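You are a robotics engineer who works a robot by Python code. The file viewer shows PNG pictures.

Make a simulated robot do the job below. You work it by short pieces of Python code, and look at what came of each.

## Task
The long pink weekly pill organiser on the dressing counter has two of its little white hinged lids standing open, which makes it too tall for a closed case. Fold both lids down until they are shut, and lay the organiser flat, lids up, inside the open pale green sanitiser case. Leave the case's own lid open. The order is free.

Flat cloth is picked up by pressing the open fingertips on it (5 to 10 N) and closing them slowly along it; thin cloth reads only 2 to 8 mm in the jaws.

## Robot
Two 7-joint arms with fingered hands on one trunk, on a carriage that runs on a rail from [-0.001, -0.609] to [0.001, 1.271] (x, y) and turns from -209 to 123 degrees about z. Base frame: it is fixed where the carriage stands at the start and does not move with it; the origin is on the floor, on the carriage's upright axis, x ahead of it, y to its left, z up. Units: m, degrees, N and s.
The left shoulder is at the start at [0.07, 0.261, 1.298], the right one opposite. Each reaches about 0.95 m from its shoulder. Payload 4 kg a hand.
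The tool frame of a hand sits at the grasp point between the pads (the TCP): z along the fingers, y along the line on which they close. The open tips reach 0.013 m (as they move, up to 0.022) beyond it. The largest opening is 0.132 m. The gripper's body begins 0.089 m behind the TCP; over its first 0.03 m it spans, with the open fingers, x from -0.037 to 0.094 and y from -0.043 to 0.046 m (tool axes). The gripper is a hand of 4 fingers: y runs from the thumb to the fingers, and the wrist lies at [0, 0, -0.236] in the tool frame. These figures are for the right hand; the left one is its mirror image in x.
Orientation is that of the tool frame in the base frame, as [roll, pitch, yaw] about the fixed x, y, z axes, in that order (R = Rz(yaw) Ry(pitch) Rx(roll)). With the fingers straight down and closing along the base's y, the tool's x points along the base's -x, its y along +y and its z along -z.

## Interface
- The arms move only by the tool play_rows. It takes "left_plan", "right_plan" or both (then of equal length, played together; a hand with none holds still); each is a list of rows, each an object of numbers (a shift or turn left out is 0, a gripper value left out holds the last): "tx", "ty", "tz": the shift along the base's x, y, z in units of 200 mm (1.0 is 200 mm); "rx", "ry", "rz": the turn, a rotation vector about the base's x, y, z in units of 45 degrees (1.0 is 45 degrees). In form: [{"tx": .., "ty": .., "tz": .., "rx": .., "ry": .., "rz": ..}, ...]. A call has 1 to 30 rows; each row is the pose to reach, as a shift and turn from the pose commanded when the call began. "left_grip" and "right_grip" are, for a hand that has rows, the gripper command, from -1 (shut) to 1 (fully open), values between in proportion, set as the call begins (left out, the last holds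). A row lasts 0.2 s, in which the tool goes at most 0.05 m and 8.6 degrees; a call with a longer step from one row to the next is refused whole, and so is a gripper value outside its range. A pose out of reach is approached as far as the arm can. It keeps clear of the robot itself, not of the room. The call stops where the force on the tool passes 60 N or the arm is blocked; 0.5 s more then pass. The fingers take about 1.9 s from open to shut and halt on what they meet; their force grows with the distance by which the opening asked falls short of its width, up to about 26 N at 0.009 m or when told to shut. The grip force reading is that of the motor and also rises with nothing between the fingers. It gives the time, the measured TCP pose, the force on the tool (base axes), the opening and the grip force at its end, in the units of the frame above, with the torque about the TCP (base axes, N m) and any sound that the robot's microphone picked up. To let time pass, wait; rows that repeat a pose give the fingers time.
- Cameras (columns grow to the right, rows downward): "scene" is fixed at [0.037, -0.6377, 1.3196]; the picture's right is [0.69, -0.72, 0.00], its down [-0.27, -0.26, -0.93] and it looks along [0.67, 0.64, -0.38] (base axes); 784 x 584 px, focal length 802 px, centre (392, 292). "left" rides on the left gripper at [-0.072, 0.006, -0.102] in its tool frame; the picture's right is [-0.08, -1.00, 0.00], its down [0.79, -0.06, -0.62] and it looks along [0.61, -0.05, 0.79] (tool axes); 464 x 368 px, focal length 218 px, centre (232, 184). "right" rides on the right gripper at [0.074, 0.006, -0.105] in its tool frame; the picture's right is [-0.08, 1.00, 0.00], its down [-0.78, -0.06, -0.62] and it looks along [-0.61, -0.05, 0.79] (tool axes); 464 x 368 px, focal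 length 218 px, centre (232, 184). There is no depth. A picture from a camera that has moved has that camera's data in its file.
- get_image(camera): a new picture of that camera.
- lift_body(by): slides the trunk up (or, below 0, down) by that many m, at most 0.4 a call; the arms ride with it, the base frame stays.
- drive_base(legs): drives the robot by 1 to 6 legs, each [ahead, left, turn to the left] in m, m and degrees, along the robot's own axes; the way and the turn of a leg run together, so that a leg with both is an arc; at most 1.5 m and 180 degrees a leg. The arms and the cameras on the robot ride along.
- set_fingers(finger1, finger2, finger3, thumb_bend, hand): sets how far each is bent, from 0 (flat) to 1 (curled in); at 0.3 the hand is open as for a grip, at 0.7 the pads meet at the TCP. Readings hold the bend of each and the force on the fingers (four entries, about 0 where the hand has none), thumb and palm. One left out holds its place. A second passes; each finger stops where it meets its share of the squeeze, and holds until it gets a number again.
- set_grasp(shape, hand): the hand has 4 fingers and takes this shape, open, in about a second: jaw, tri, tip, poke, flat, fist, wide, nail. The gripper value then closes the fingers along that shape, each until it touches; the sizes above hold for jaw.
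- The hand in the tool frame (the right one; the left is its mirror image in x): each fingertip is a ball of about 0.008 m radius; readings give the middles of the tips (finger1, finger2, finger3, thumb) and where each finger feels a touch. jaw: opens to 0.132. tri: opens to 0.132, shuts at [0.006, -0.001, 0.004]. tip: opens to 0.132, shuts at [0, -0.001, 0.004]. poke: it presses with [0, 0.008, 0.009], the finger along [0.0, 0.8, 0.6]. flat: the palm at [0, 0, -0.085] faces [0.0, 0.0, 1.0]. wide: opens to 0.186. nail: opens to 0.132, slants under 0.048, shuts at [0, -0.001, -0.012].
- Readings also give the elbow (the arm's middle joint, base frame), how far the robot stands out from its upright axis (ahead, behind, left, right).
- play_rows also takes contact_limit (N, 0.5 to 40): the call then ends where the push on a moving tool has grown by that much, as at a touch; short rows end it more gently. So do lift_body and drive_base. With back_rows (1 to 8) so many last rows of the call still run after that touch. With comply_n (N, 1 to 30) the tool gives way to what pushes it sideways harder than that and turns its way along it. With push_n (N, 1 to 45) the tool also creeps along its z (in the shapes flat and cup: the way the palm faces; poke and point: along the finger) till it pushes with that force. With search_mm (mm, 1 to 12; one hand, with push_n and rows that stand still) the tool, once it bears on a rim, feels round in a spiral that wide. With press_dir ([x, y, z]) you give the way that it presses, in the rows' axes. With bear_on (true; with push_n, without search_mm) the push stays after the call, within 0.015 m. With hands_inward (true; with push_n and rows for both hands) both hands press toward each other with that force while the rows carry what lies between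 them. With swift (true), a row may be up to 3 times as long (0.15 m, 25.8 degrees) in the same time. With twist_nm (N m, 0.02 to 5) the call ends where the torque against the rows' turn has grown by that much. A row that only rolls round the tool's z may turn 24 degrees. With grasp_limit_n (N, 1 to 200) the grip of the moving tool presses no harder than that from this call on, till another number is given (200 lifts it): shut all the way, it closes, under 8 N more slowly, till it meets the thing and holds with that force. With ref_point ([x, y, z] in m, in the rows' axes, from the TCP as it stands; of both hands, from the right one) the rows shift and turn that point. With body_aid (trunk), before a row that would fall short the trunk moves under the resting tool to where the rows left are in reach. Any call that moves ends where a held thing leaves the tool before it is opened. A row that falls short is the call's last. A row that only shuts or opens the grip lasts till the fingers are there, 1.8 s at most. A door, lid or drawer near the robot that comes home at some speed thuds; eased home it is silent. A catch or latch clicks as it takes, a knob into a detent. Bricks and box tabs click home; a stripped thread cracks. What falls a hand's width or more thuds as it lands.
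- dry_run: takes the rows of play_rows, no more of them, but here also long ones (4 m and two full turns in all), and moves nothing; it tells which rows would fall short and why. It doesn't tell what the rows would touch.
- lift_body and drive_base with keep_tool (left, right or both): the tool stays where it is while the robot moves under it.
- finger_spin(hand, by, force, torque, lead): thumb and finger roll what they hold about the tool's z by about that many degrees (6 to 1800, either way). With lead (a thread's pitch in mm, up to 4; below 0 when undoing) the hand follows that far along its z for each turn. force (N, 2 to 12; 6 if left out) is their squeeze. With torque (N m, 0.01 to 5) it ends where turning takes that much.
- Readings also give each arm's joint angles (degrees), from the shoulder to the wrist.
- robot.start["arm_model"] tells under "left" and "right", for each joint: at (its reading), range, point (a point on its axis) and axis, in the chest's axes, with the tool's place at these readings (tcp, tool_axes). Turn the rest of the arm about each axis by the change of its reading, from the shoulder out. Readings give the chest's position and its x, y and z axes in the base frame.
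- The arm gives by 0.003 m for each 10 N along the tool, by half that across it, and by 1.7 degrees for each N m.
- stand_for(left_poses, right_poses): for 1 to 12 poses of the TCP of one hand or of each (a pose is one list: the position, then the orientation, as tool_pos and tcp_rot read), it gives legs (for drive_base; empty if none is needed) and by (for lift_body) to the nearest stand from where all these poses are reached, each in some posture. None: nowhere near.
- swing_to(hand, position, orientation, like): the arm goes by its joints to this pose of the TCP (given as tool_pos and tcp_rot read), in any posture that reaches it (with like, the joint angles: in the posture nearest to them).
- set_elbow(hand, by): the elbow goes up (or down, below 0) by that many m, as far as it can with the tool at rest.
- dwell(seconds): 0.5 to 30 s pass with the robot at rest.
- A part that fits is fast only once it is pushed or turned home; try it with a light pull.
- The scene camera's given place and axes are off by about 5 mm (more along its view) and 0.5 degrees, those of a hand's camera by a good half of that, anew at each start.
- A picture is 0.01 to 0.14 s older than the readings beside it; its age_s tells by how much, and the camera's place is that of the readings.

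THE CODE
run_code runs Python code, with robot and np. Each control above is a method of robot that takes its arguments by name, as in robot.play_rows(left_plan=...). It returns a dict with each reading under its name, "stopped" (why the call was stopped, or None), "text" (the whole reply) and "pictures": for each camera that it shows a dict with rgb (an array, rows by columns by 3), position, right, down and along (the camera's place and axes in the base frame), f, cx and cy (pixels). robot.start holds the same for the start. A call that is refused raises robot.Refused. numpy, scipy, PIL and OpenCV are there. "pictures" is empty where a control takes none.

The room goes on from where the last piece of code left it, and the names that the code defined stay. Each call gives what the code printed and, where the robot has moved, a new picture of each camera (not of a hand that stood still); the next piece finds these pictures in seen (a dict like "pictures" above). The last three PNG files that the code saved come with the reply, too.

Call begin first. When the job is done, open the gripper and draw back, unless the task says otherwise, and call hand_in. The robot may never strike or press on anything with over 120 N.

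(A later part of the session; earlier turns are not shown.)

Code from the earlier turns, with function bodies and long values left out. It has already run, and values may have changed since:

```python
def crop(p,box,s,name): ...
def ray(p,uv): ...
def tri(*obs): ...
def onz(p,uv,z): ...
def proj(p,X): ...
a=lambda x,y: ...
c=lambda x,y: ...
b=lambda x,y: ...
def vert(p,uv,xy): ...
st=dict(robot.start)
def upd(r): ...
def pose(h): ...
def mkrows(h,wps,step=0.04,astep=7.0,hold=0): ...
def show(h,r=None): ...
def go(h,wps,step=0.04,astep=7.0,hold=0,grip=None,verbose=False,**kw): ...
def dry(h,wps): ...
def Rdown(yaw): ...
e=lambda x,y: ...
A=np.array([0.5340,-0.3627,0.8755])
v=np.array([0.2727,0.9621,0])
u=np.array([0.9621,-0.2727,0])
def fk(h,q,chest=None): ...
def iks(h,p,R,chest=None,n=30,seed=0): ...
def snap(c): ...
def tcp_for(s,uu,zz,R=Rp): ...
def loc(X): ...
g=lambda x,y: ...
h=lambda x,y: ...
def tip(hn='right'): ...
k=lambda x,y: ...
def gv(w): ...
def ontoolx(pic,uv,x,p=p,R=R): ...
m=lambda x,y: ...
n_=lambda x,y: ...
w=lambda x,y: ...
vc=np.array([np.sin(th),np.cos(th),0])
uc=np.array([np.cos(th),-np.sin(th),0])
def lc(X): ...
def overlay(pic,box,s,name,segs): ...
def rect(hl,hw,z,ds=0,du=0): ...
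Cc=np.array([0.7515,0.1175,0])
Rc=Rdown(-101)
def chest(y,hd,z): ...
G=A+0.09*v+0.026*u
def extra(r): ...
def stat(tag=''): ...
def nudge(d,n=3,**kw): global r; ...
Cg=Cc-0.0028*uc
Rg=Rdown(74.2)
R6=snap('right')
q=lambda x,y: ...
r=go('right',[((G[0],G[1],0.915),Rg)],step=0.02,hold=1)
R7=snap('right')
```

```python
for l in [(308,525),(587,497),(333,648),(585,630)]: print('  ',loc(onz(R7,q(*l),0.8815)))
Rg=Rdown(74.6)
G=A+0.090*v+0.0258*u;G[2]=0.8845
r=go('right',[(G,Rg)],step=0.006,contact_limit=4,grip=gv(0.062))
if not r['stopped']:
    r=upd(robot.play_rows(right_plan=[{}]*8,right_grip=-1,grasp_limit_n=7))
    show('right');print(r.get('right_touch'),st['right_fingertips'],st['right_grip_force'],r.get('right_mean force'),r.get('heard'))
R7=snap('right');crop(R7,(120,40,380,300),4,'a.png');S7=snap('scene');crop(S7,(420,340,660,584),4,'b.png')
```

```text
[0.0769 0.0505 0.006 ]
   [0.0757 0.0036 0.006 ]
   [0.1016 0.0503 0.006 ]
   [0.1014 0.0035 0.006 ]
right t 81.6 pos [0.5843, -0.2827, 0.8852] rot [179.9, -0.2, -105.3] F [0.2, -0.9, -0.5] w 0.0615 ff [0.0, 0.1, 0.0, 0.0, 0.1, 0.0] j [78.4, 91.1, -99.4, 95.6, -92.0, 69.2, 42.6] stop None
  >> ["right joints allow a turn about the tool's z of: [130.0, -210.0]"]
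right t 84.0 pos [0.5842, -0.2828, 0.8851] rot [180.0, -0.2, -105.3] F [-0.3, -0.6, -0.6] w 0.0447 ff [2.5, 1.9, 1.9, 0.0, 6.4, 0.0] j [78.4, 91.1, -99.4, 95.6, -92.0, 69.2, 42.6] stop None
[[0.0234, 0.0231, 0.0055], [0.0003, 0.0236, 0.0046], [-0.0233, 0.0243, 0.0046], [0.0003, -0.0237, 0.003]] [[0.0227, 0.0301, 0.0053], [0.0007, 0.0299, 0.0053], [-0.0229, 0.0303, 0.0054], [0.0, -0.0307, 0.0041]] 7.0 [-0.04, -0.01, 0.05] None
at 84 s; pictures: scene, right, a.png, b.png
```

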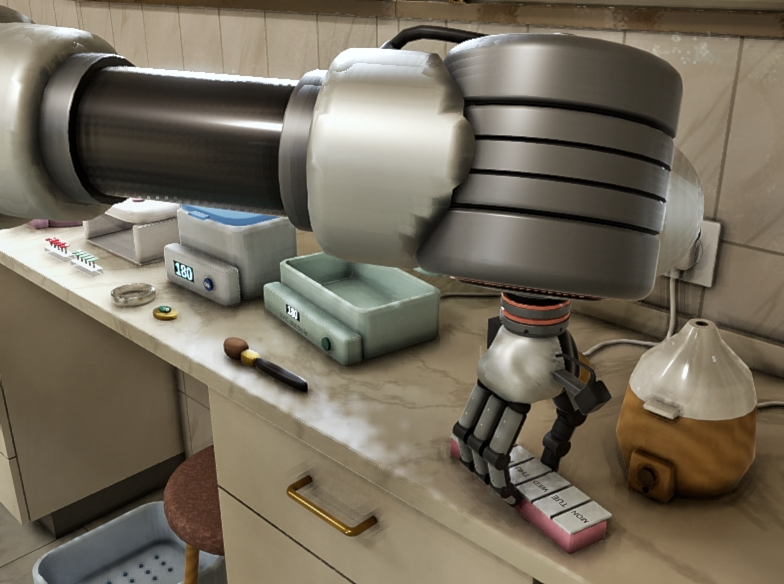

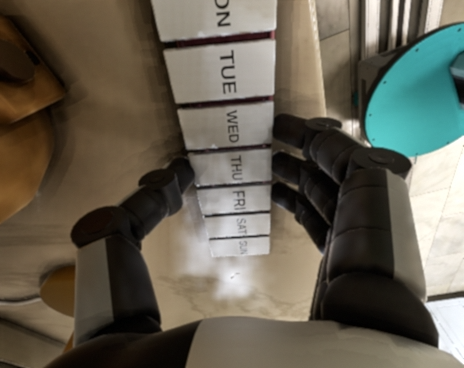

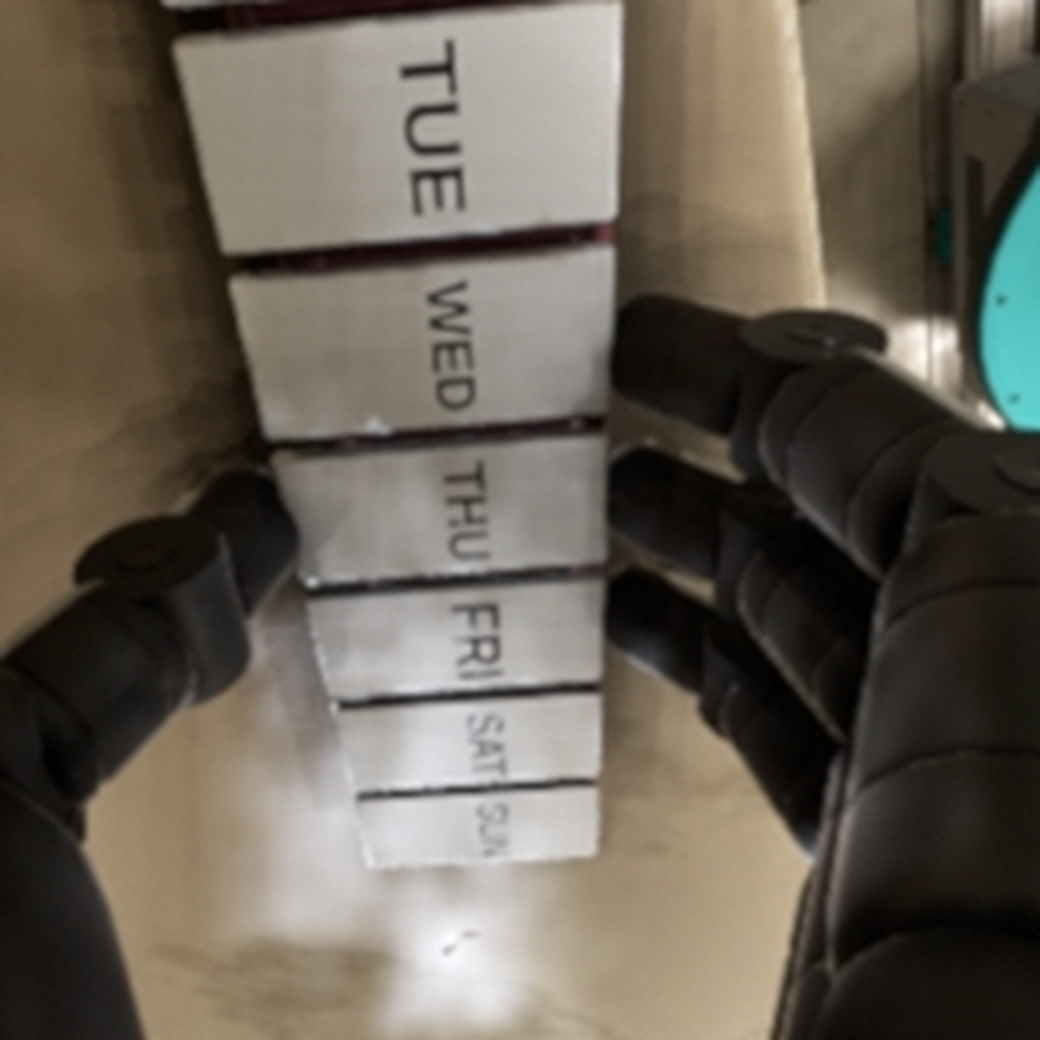

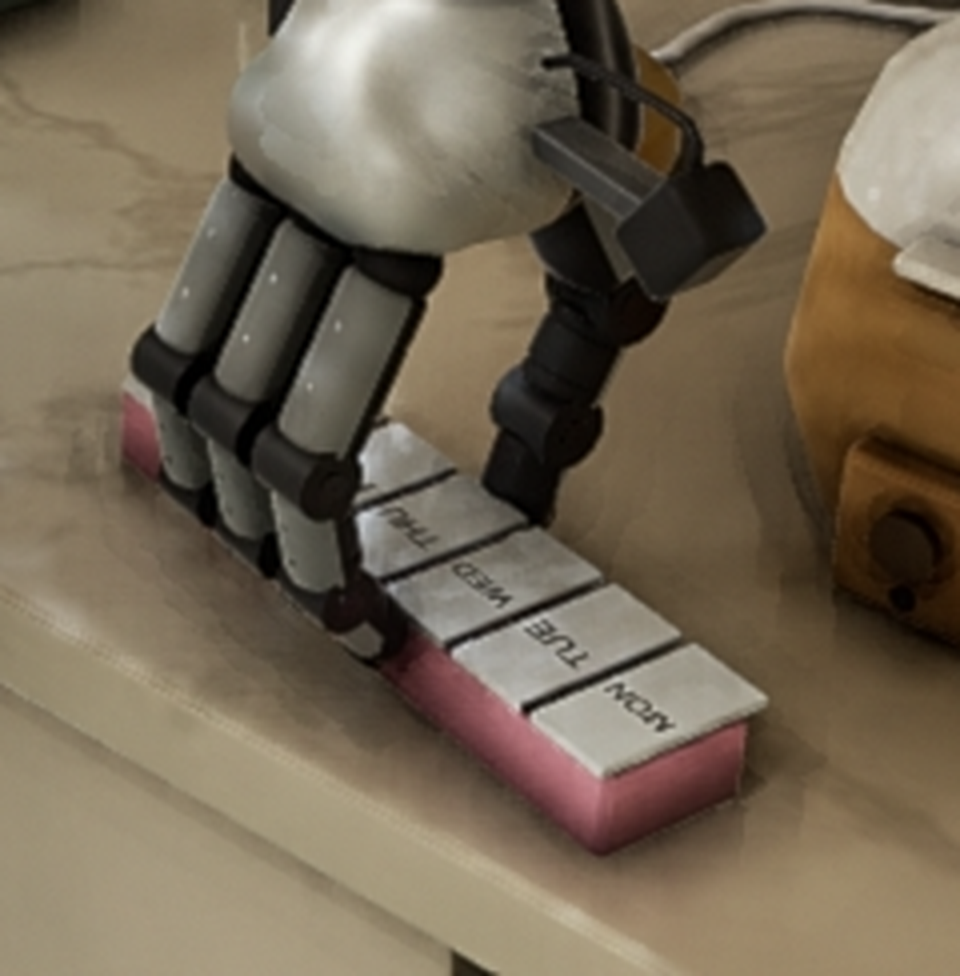

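```python
r=go('right',[(G+[0,0,0.012],Rg)],step=0.003,hold=4)
print(r.get('right_touch'),st['right_fingertips'],st['right_grip_force'],r.get('right_mean force'),r.get('heard'))
R8=snap('right');crop(R8,(120,40,380,300),4,'a.png');S7=snap('scene');crop(S7,(420,340,660,584),4,'b.png')
```

```text
right t 85.7 pos [0.5831, -0.2835, 0.8964] rot [180.0, -0.2, -105.3] F [-0.6, -0.6, -0.4] w 0.0447 ff [2.5, 1.9, 2.0, 0.0, 6.4, 0.1] j [79.0, 91.7, -98.4, 96.4, -92.0, 70.8, 42.7] stop None
  >> ["right joints allow a turn about the tool's z of: [130.0, -210.0]"]
[[0.0232, 0.024, 0.0053], [-0.0002, 0.0234, 0.0049], [-0.0231, 0.0239, 0.0056], [0.0002, -0.0244, 0.0035]] [[0.0227, 0.0301, 0.0053], [0.0007, 0.0299, 0.0053], [-0.0229, 0.0303, 0.0054], [0.0, -0.0307, 0.0041]] 7.2 [0.1, -0.06, -0.27] None
at 86 s; pictures: scene, right, a.png, b.png
```

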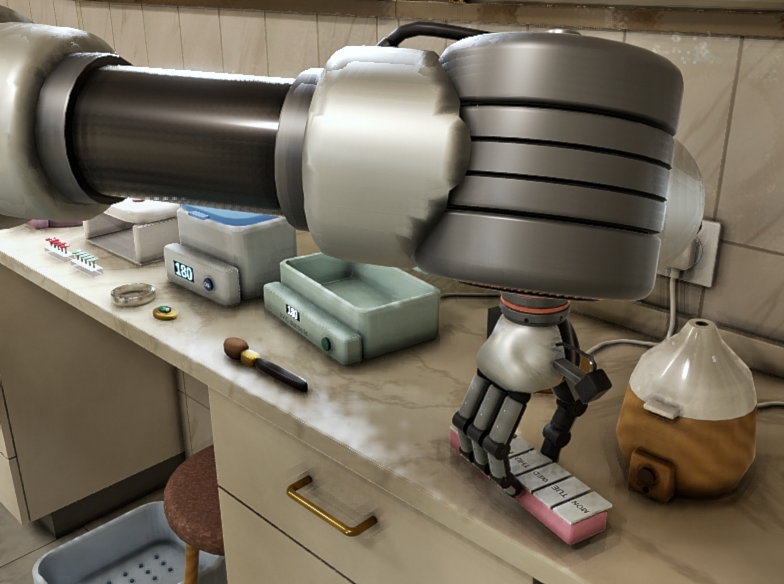

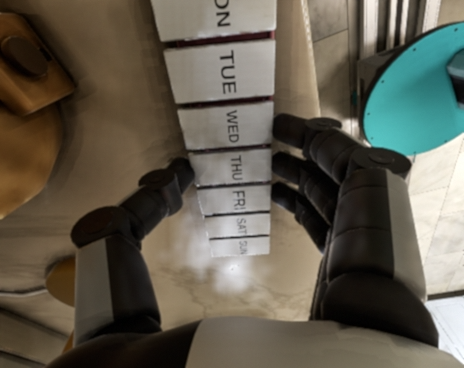

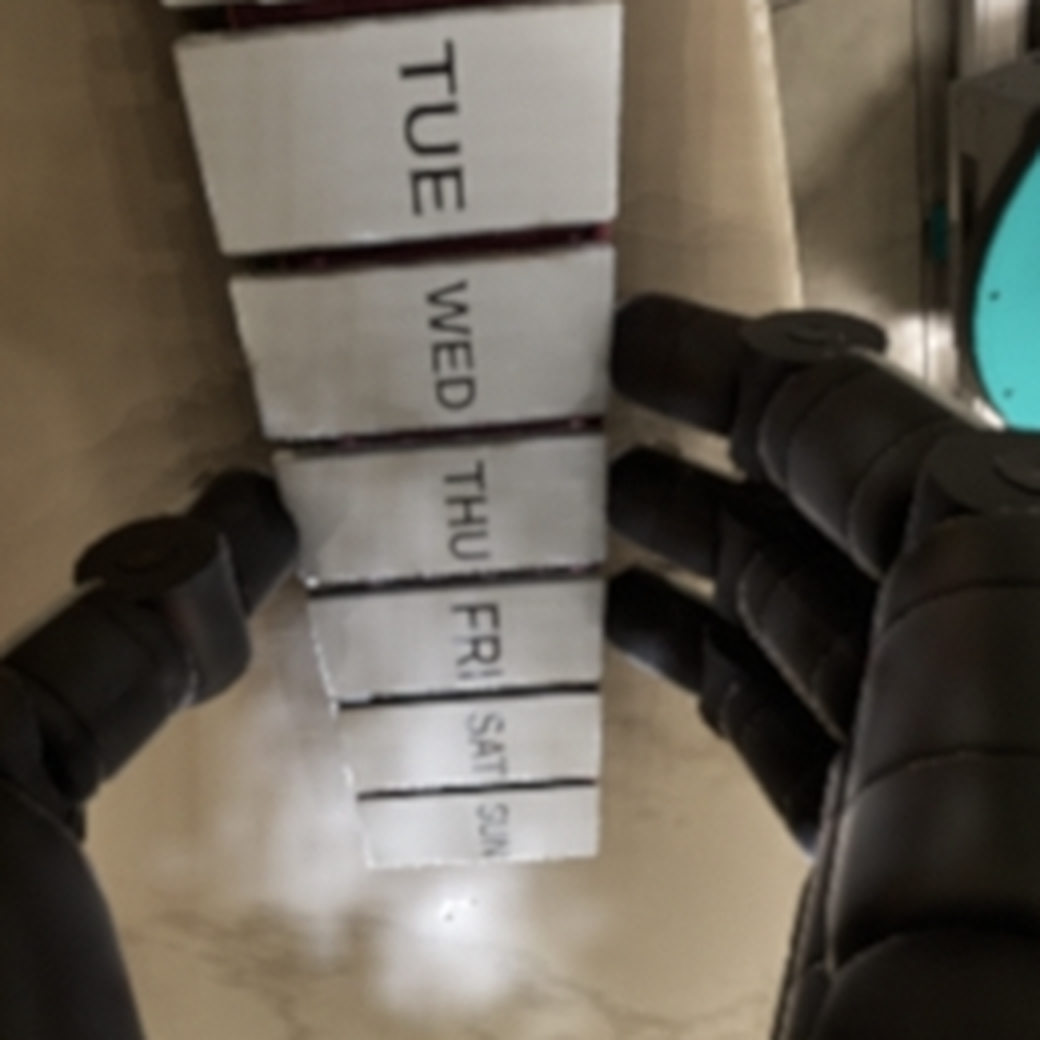

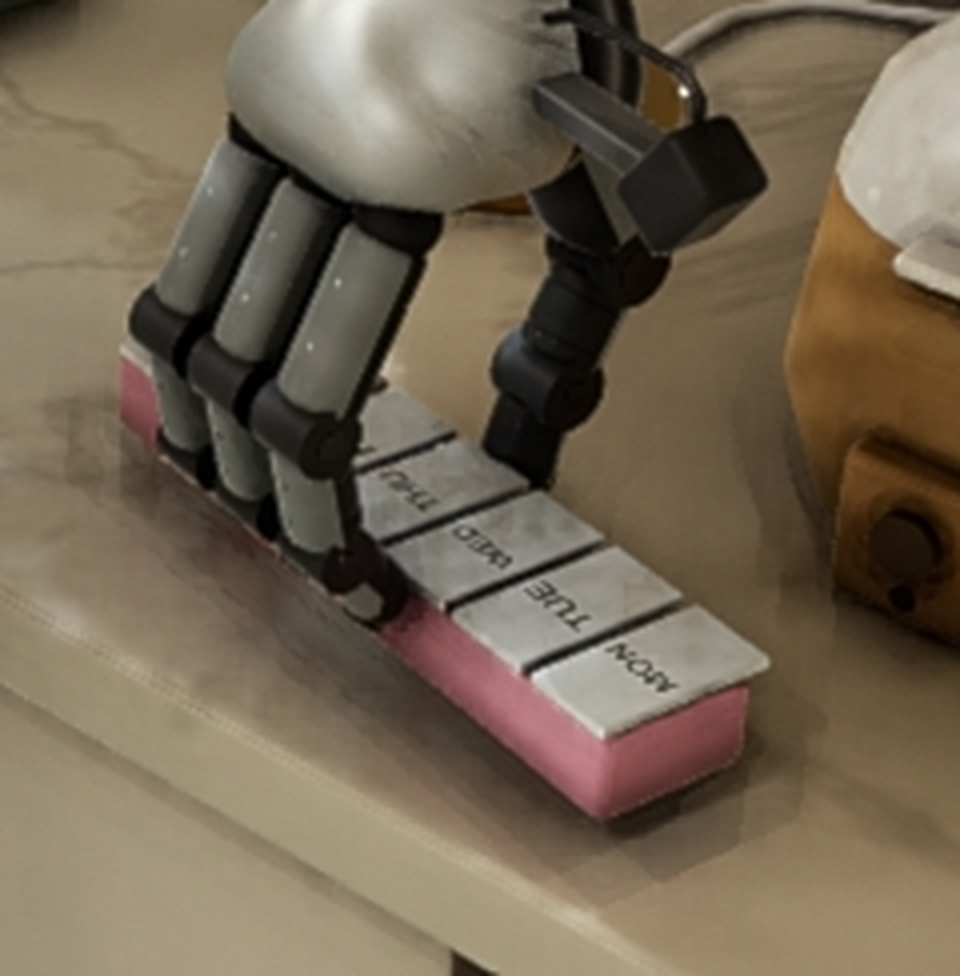

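```python
r=go('right',[(G+[0,0,0.05],Rg),((0.585,-0.17,0.965),Rg)],step=0.012)
r=go('right',[((0.585,-0.12,0.97),Rdown(166))],astep=5)
r=go('right',[((0.60,-0.06,0.98),Rc)],astep=5,hold=1)
print(r.get('right_touch'))
```

```text
right t 88.9 pos [0.5847, -0.1688, 0.9646] rot [-179.7, 0.2, -105.5] F [-1.4, 0.1, 0.2] w 0.0447 ff [2.5, 1.9, 2.0, 0.0, 6.4, 0.0] j [82.2, 82.6, -89.3, 105.0, -92.9, 83.2, 60.3] stop None
  >> ["right joints allow a turn about the tool's z of: [110.0, -230.0]"]
right t 93.1 pos [0.5863, -0.1202, 0.97] rot [179.7, -0.2, -14.0] F [-0.2, -0.1, -0.5] w 0.0447 ff [2.5, 1.9, 2.0, 0.0, 6.4, 0.0] j [82.9, 76.0, -89.3, 105.5, -93.6, 84.6, -24.2] stop None
  >> ["right joints allow a turn about the tool's z of: [190.0, -140.0]"]
right t 97.2 pos [0.5983, -0.0603, 0.9804] rot [-179.9, 0.2, 78.9] F [-0.3, -0.9, -0.5] w 0.0447 ff [2.5, 1.9, 2.1, 0.0, 6.4, 0.0] j [83.8, 66.8, -88.3, 101.9, -93.1, 86.8, -111.6] stop None
  >> ["right joints allow a turn about the tool's z of: [280.0, -60.0]"]
[[0.0223, 0.0243, 0.0047], [0.0008, 0.0239, 0.005], [-0.0235, 0.0236, 0.0054], [-0.0004, -0.0238, 0.0029]]
at 97 s; pictures: scene, right
```

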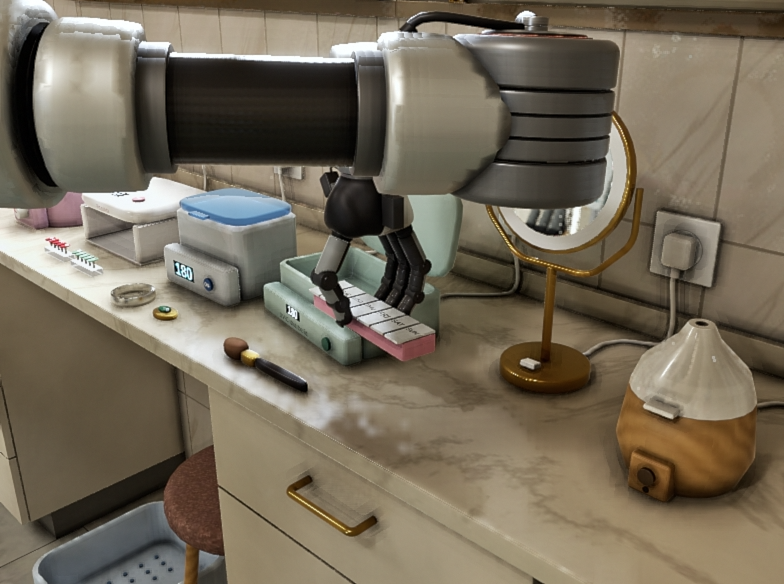

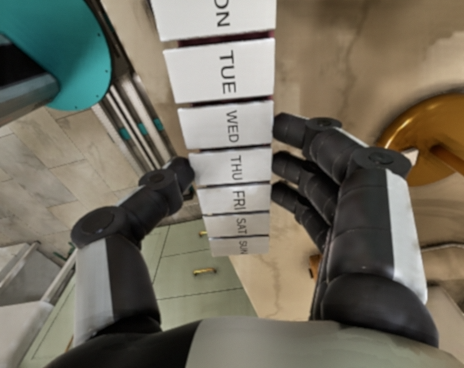

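```python
Rc=Rdown(-101.5)
Cg=Cc-0.0028*uc
r=go('right',[((0.66,0.08,0.985),Rc),(Cg+[0,0,0.985],Rc),(Cg+[0,0,0.958],Rc)],step=0.015,hold=2)
stat()
R9=snap('right');S9=snap('scene');crop(S9,(240,150,480,380),4,'b.png');crop(R9,(0,0,464,368),2.2,'a.png')
```

```text
right t 102.0 pos [0.7488, 0.1184, 0.9578] rot [180.0, -0.2, 78.5] F [0.2, -1.5, -0.4] w 0.044 ff [2.6, 1.9, 2.0, 0.0, 6.3, 0.1] j [84.9, 29.9, -90.0, 51.5, -91.9, 85.2, -124.4] stop None
  >> ["right joints allow a turn about the tool's z of: [290.0, -40.0]"]
 tcp [ 0.0004 -0.0028  0.9578] w 0.044 ff [2.6, 1.9, 2.0, 0.0, 6.3, 0.1] F [-0.06, 0.17, -0.63] touch [[0.0236, 0.0238, 0.0046], [-0.0007, 0.0241, 0.0054], [-0.0229, 0.0237, 0.005], [0.0005, -0.0241, 0.0036]] None
at 102 s; pictures: scene, right, b.png, a.png
```

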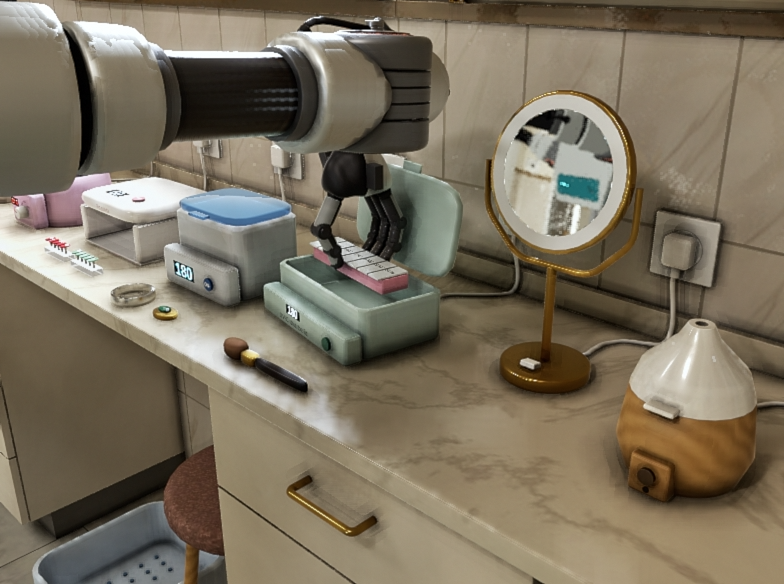

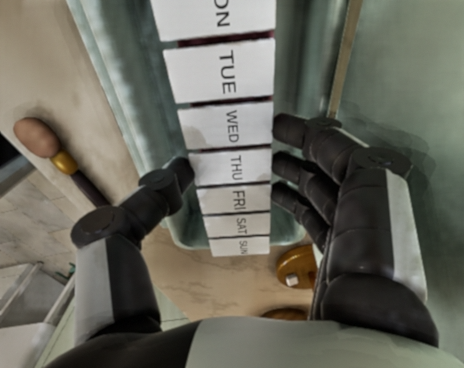

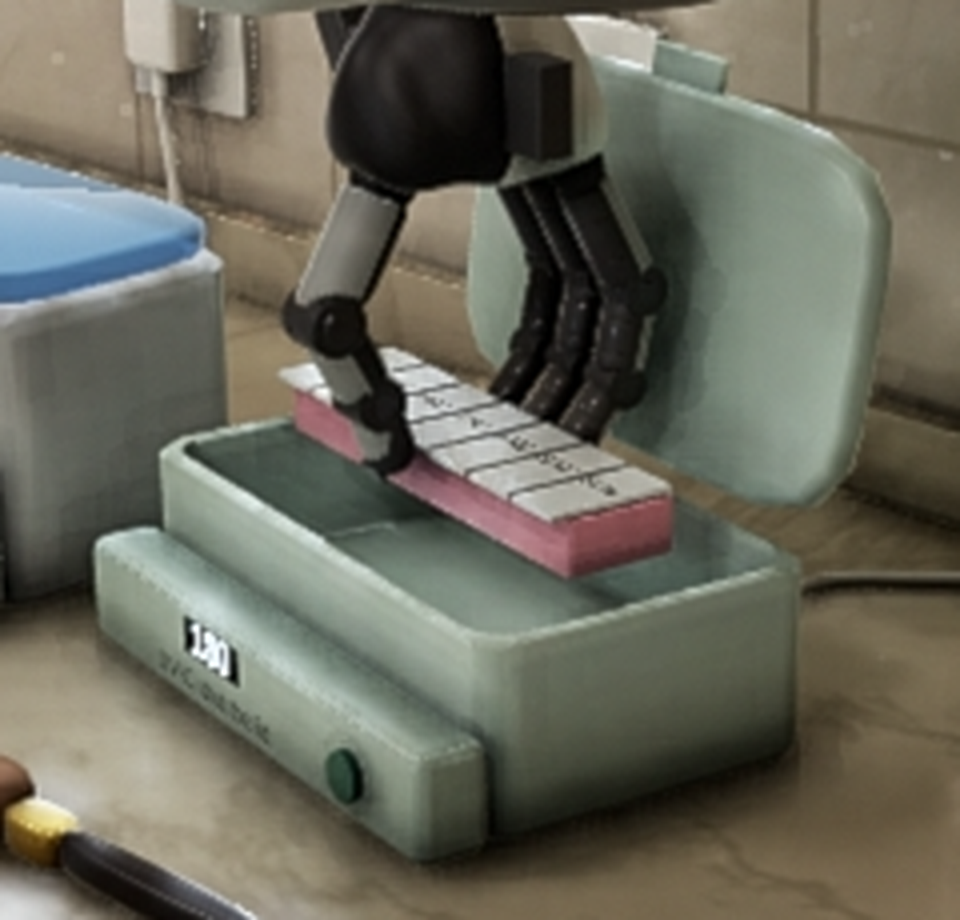

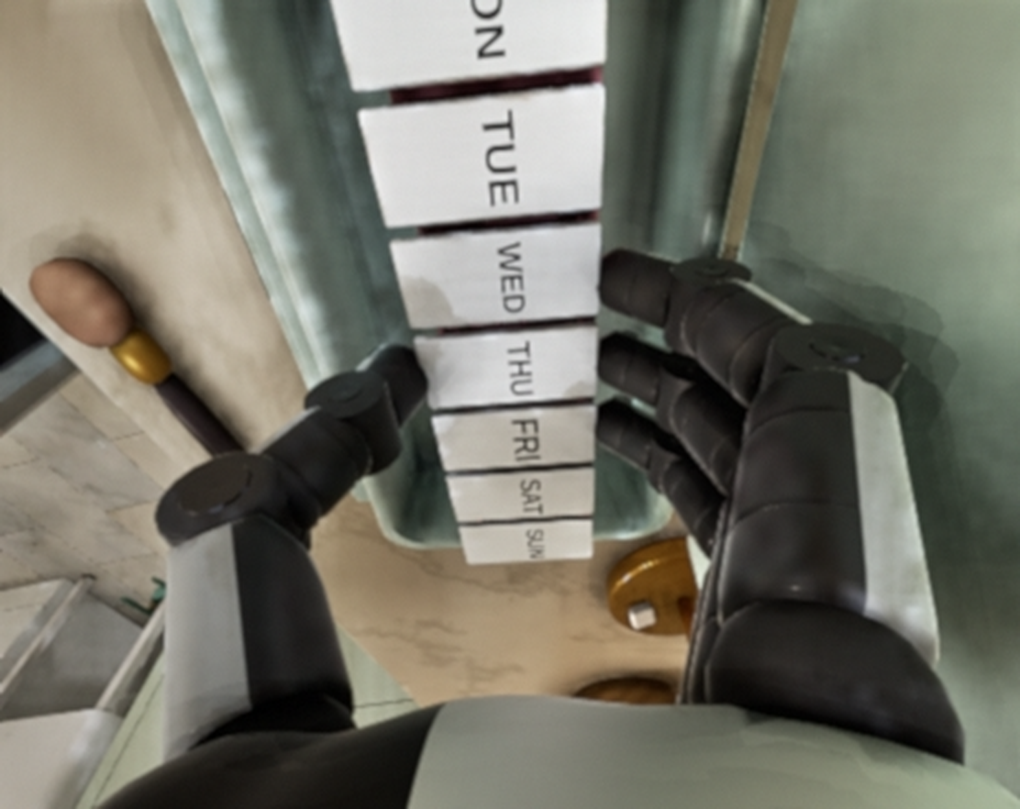

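```python
r=go('right',[(Cg+[0,0,0.914],Rc)],step=0.004,contact_limit=2.5,hold=2);stat()
if not r['stopped']:
    for i in range(6):
        nudge([0,0,-0.0015],n=4)
        F=np.array(r['right_mean force']);T=r.get('right_touch')
        if np.linalg.norm(F-[0,0,-0.4])>0.9 or any(t is not None and t[2]<0.0 for t in T): break
R9=snap('right');S9=snap('scene');crop(S9,(240,150,480,380),4,'b.png');crop(R9,(0,0,464,368),2.2,'a.png')
```

```text
right t 105.0 pos [0.7488, 0.1162, 0.9155] rot [180.0, -0.2, 78.5] F [0.7, -0.2, 0.6] w 0.044 ff [2.4, 1.9, 2.0, 0.0, 6.3, 0.0] j [81.3, 28.8, -90.4, 49.3, -92.7, 81.4, -125.5] stop None
  >> ["right joints allow a turn about the tool's z of: [290.0, -40.0]"]
 tcp [-0.0018 -0.0024  0.9155] w 0.044 ff [2.4, 1.9, 2.0, 0.0, 6.3, 0.0] F [-0.04, -0.07, -0.27] touch [[0.0231, 0.0236, 0.0054], [0.0, 0.0242, 0.0052], [-0.0229, 0.0237, 0.0046], [-0.0001, -0.0236, 0.0025]] None
 tcp [ 0.0007 -0.0017  0.9128] w 0.044 ff [2.5, 2.1, 2.4, 0.1, 6.5, 0.1] F [-0.93, 0.1, -0.29] touch [[0.0231, 0.0238, 0.0052], [-0.0001, 0.0241, 0.0046], [-0.0233, 0.0236, 0.0049], [0.0005, -0.0241, 0.0035]] None
at 106 s; pictures: scene, right, b.png, a.png
```

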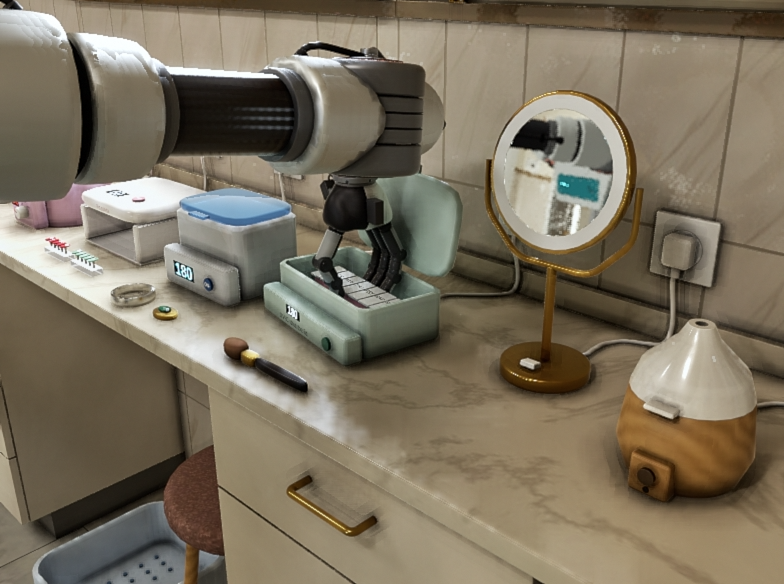

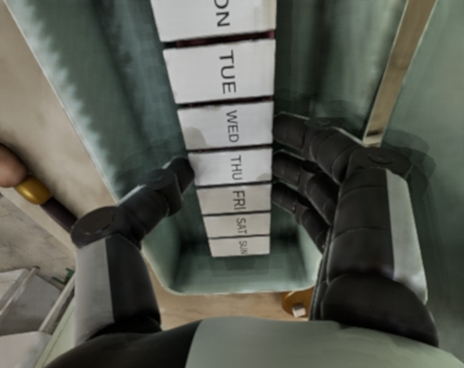

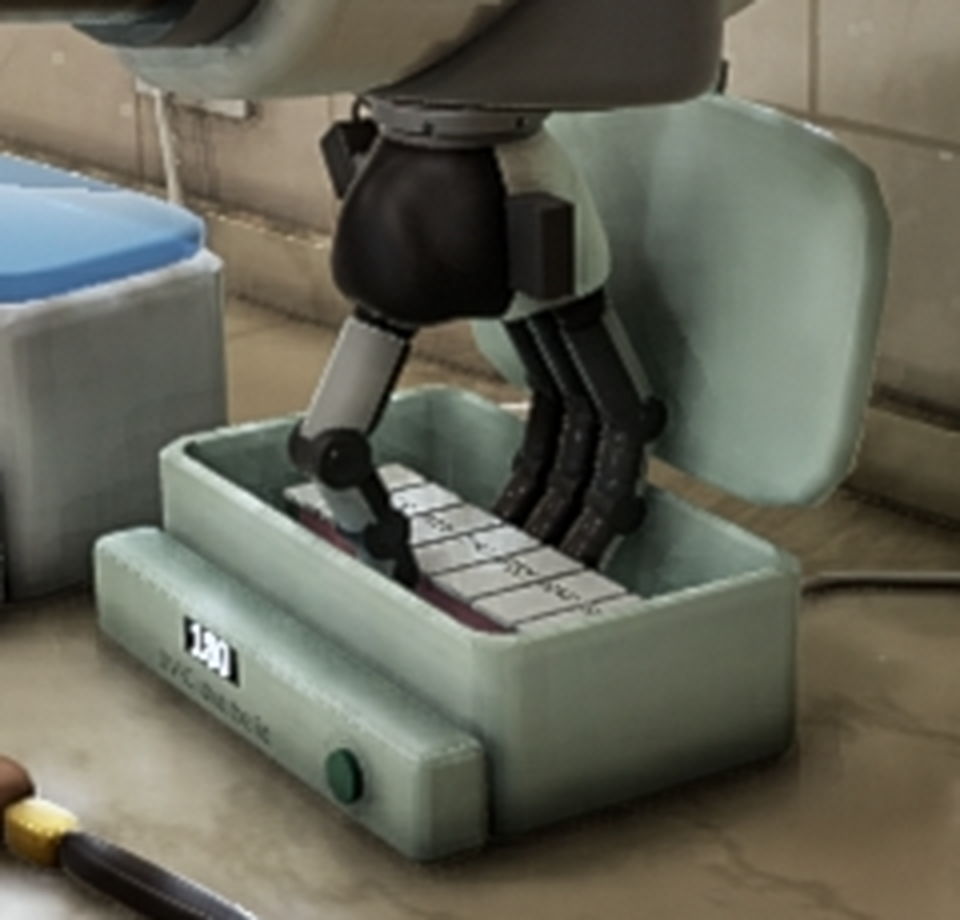

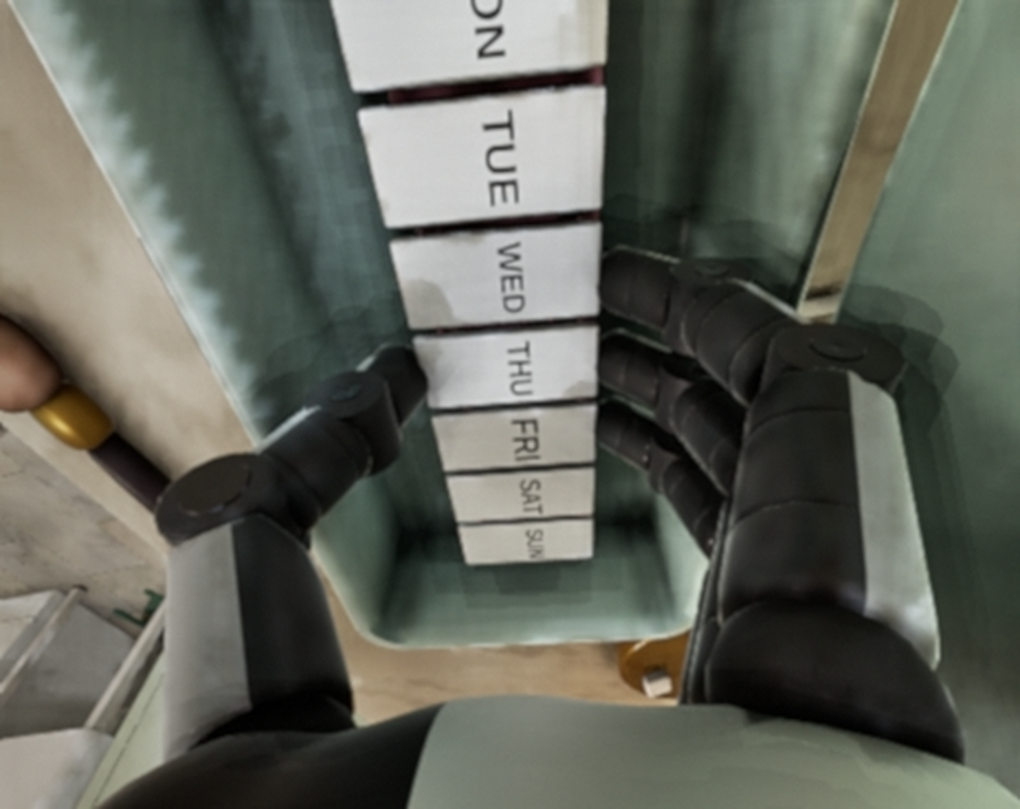

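```python
def brief():
    p,R=pose('right');F=np.array(r['right_mean force']);print('tcp',lc(p),'Fu %.2f Fv %.2f Fz %.2f'%(F@uc,F@vc,F[2]),'ff',st['right_finger forces'],'w',st['right_width'],r.get('heard'),r['stopped']);return F
def nud(d,n=6,**kw):
    global r
    row=dict(zip(['tx','ty','tz'],map(float,np.array(d)/0.2)))
    r=upd(robot.play_rows(right_plan=[row]*n,**kw));return brief()
F=nud(-0.002*uc)
for i in range(8):
    fu=F@uc;ff=st['right_finger forces']
    if F[2]>0.6 or (sum(ff[:3])>7.6 and ff[4]>7.2): break
    if abs(fu)>0.6: F=nud(0.0007*np.sign(fu)*uc)
    else: F=nud([0,0,-0.0015])
R9=snap('right');crop(R9,(0,0,464,368),2.2,'a.png')
```

```text
tcp [ 0.001  -0.0043  0.9131] Fu 0.18 Fv 0.02 Fz -0.35 ff [2.4, 1.9, 2.1, 0.0, 6.4, 0.0] w 0.044 None None
tcp [ 0.0013 -0.0034  0.9109] Fu -0.05 Fv 0.22 Fz -0.52 ff [2.4, 1.9, 2.2, 0.0, 6.5, 0.0] w 0.044 None None
tcp [ 0.0007 -0.004   0.9091] Fu 0.06 Fv 0.18 Fz -0.27 ff [2.4, 1.9, 2.1, 0.1, 6.4, 0.0] w 0.044 None None
tcp [-0.0008 -0.0038  0.9088] Fu -0.04 Fv -0.06 Fz -0.57 ff [2.4, 1.9, 2.1, 0.0, 6.6, 0.0] w 0.044 None None
tcp [-0.0005 -0.0037  0.9063] Fu 0.24 Fv -0.14 Fz -0.44 ff [2.4, 1.9, 2.1, 0.0, 6.5, 0.1] w 0.044 None None
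tcp [-0.0015 -0.0037  0.9049] Fu -0.16 Fv 0.04 Fz -0.45 ff [2.4, 1.8, 2.1, 0.1, 6.6, 0.1] w 0.044 None None
tcp [ 0.0002 -0.0046  0.9049] Fu 0.20 Fv -0.17 Fz 1.90 ff [2.4, 2.1, 2.2, 0.0, 6.5, 0.0] w 0.044 None None
at 115 s; pictures: scene, right, a.png
```

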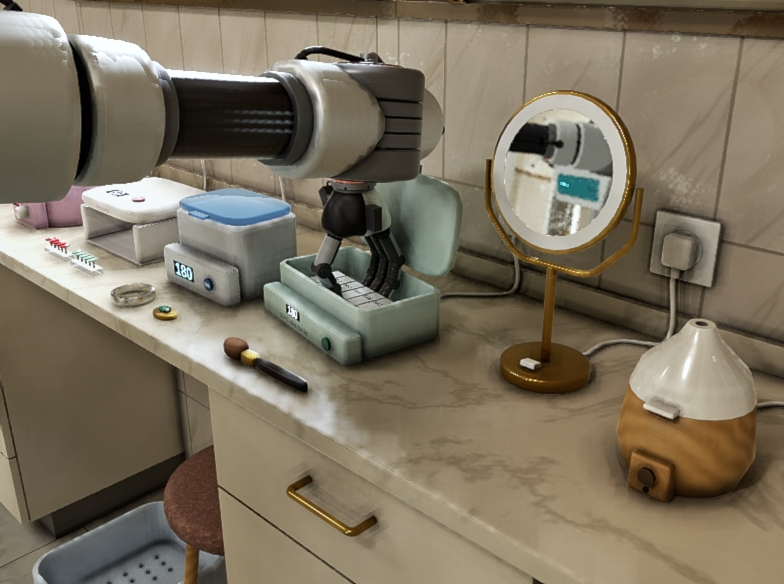

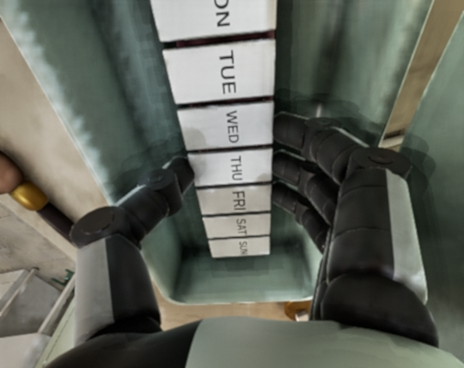

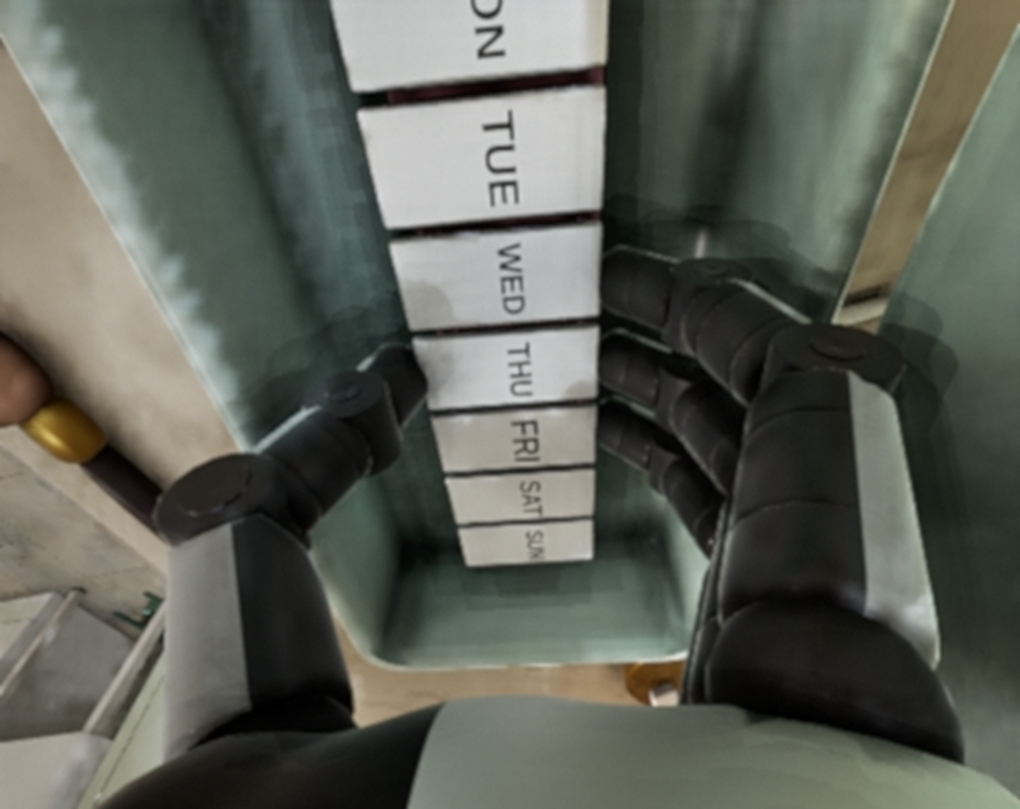

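```python
F=nud([0,0,0.001],n=4)
F=nud([0,0,0],n=5,right_grip=gv(0.0485));print(r.get('right_touch'),st['right_fingertips'])
R9=snap('right');crop(R9,(120,40,380,300),4,'a.png')
```

```text
tcp [ 0.0001 -0.0046  0.9051] Fu 0.18 Fv 0.33 Fz 0.60 ff [2.4, 2.1, 2.0, 0.0, 6.6, 0.1] w 0.044 None None
tcp [ 0.0001 -0.0047  0.9051] Fu -0.00 Fv -0.25 Fz 0.96 ff [0.5, 1.8, 1.8, 0.0, 4.6, 0.0] w 0.0477 None None
[None, [-0.001, 0.0579, -0.0258], [-0.0226, 0.0576, -0.0247], [0.0003, -0.0565, -0.0247]] [[0.0231, 0.0317, 0.0047], [-0.0004, 0.032, 0.005], [-0.0226, 0.0326, 0.0052], [-0.0002, -0.0315, 0.0026]]
at 118 s; pictures: scene, right, a.png
```

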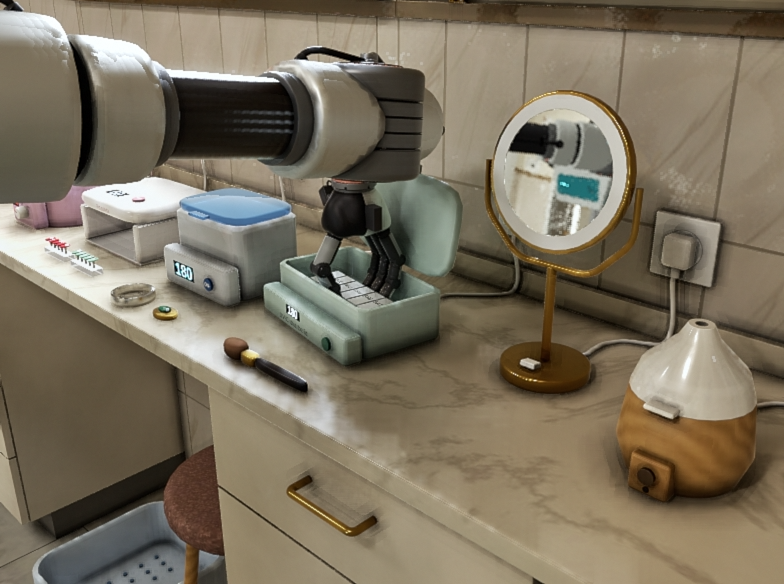

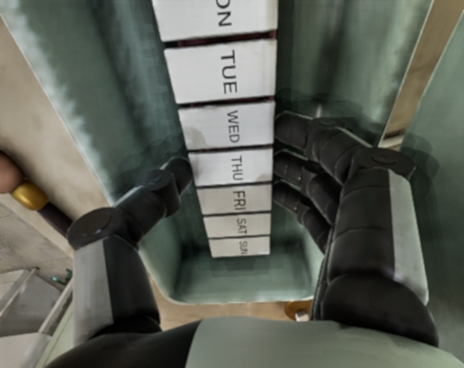

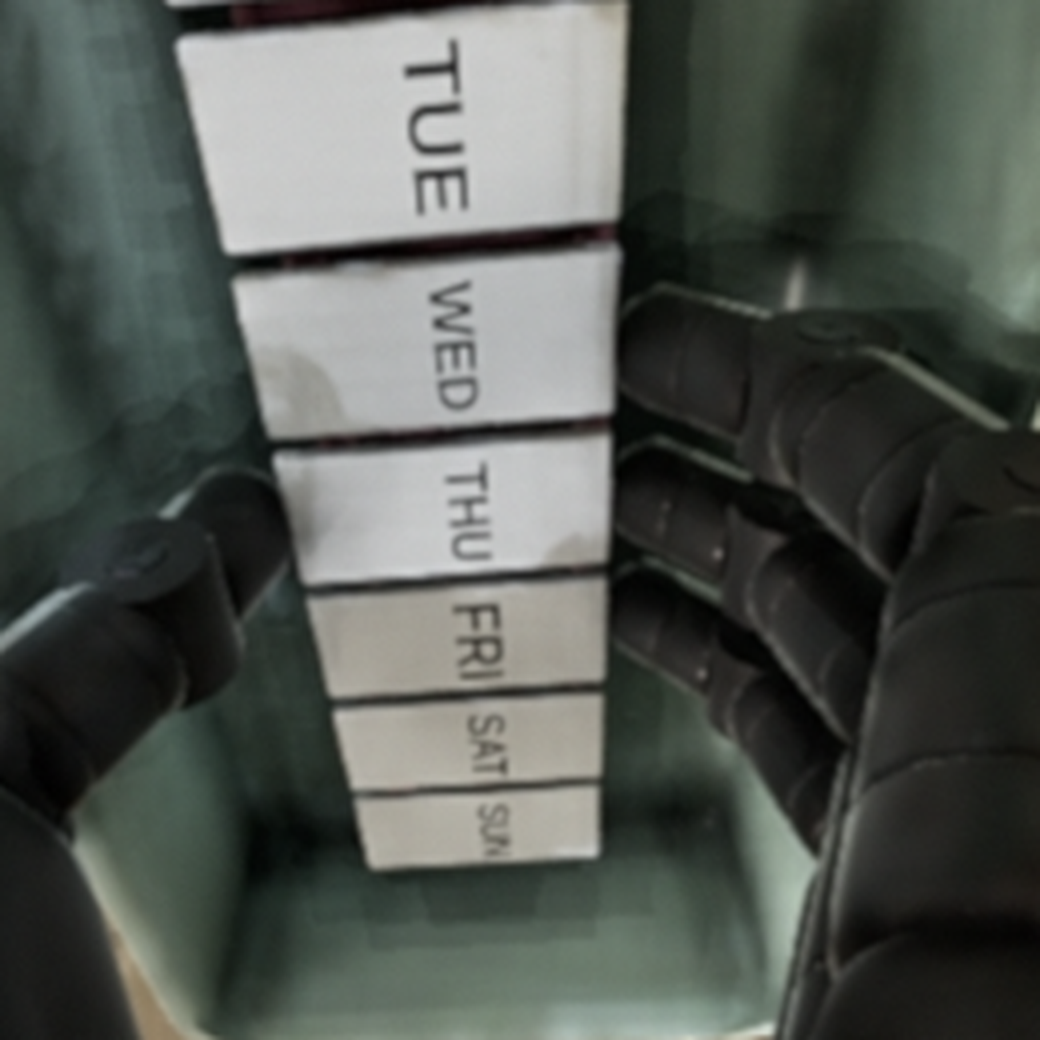

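```python
rows=[{'tz':z/0.2} for z in (0.001,0.002,0.003,0.004,0.005,0.005,0.005,0.005)]
r=upd(robot.play_rows(right_plan=rows));brief();print(r.get('right_touch'))
R9=snap('right');crop(R9,(120,40,380,300),4,'a.png')
```

```text
tcp [-0.0004 -0.0033  0.9095] Fu -0.36 Fv 0.36 Fz 0.20 ff [0.1, 0.0, 0.4, 0.1, 0.0, 0.0] w 0.0481 None None
None
at 120 s; pictures: scene, right, a.png
```

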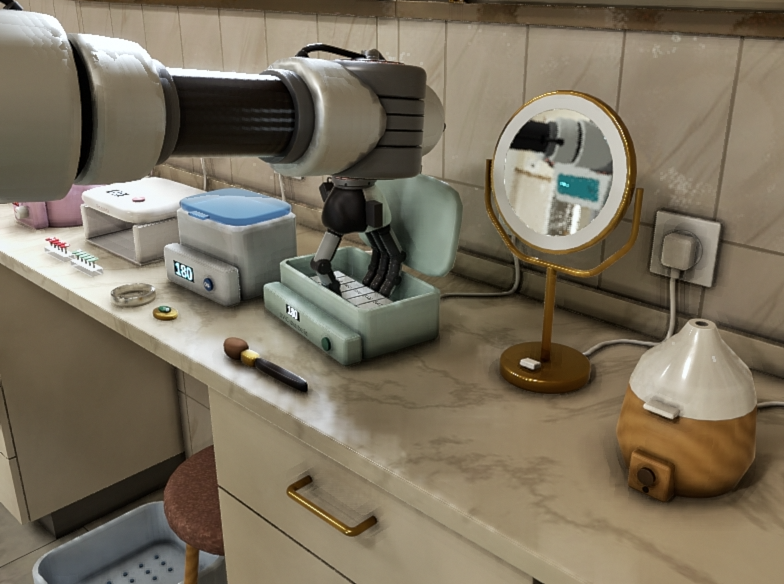

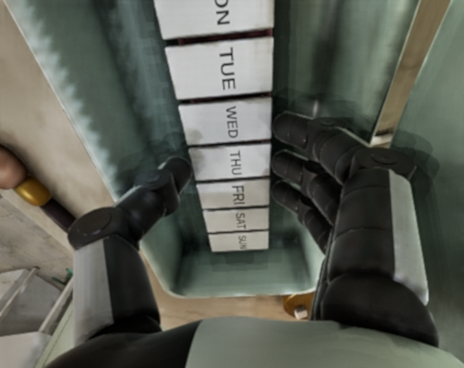

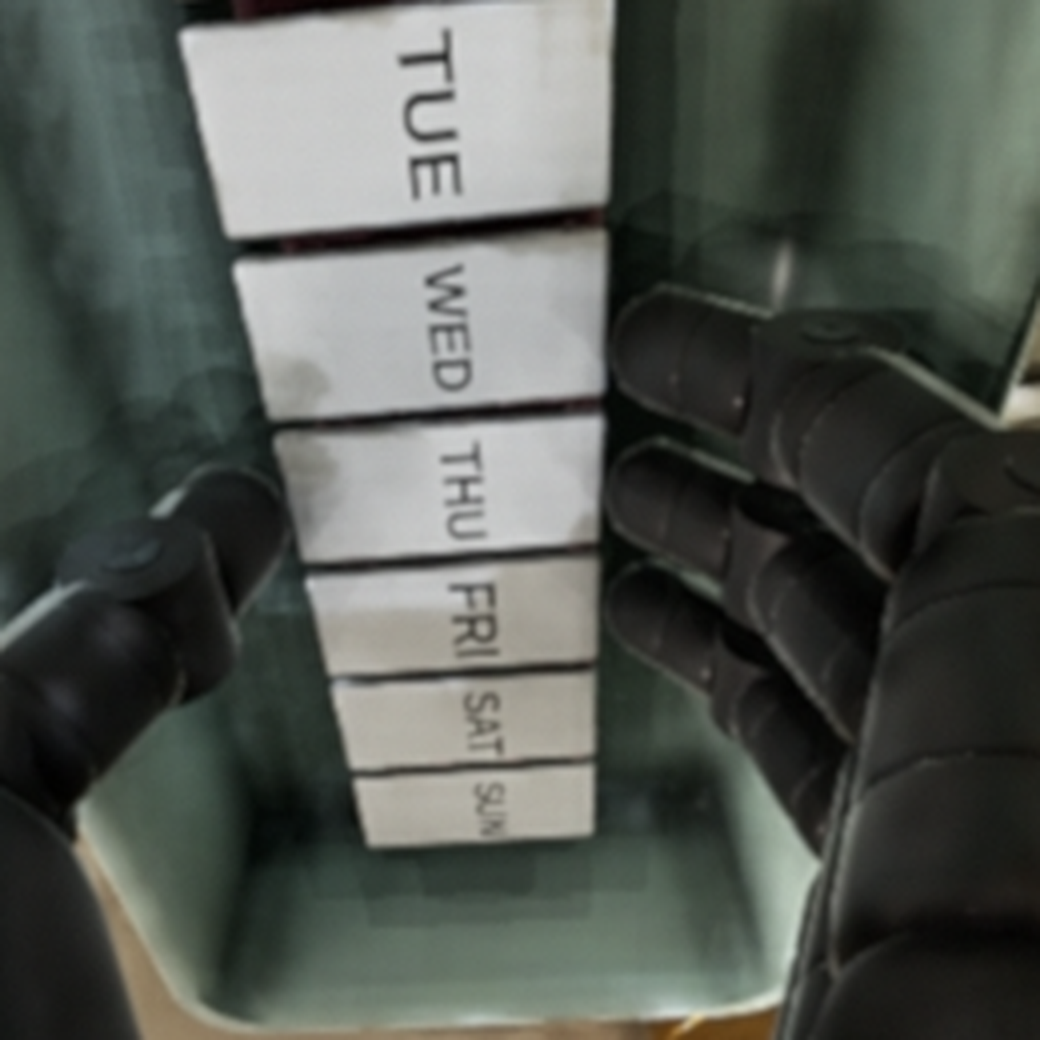

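```python
Cg=Cc-0.0042*uc
r=go('right',[(Cg+[0,0,0.935],Rc)],step=0.004)
r=go('right',[(Cg+[0,0,1.03],Rc)],step=0.02,hold=1)
R10=snap('right');S10=snap('scene');crop(S10,(240,150,480,380),4,'b.png');crop(R10,(110,0,370,260),4,'a.png')
```

```text
right t 121.2 pos [0.7463, 0.1193, 0.9354] rot [-179.8, 0.2, 78.4] F [0.0, 0.2, -0.2] w 0.0478 ff [0.0, 0.1, 0.1, 0.1, 0.0, 0.1] j [83.0, 29.3, -90.2, 50.8, -92.4, 83.7, -124.4] stop None
  >> ["right joints allow a turn about the tool's z of: [290.0, -40.0]"]
right t 122.7 pos [0.7487, 0.1183, 1.0304] rot [-179.8, 0.1, 78.8] F [0.1, 0.0, 0.1] w 0.0478 ff [0.0, 0.0, 0.0, 0.1, 0.0, 0.0] j [90.6, 30.2, -88.6, 52.6, -90.6, 91.9, -124.2] stop None
  >> ["right joints allow a turn about the tool's z of: [290.0, -40.0]"]
at 123 s; pictures: scene, right, b.png, a.png
```

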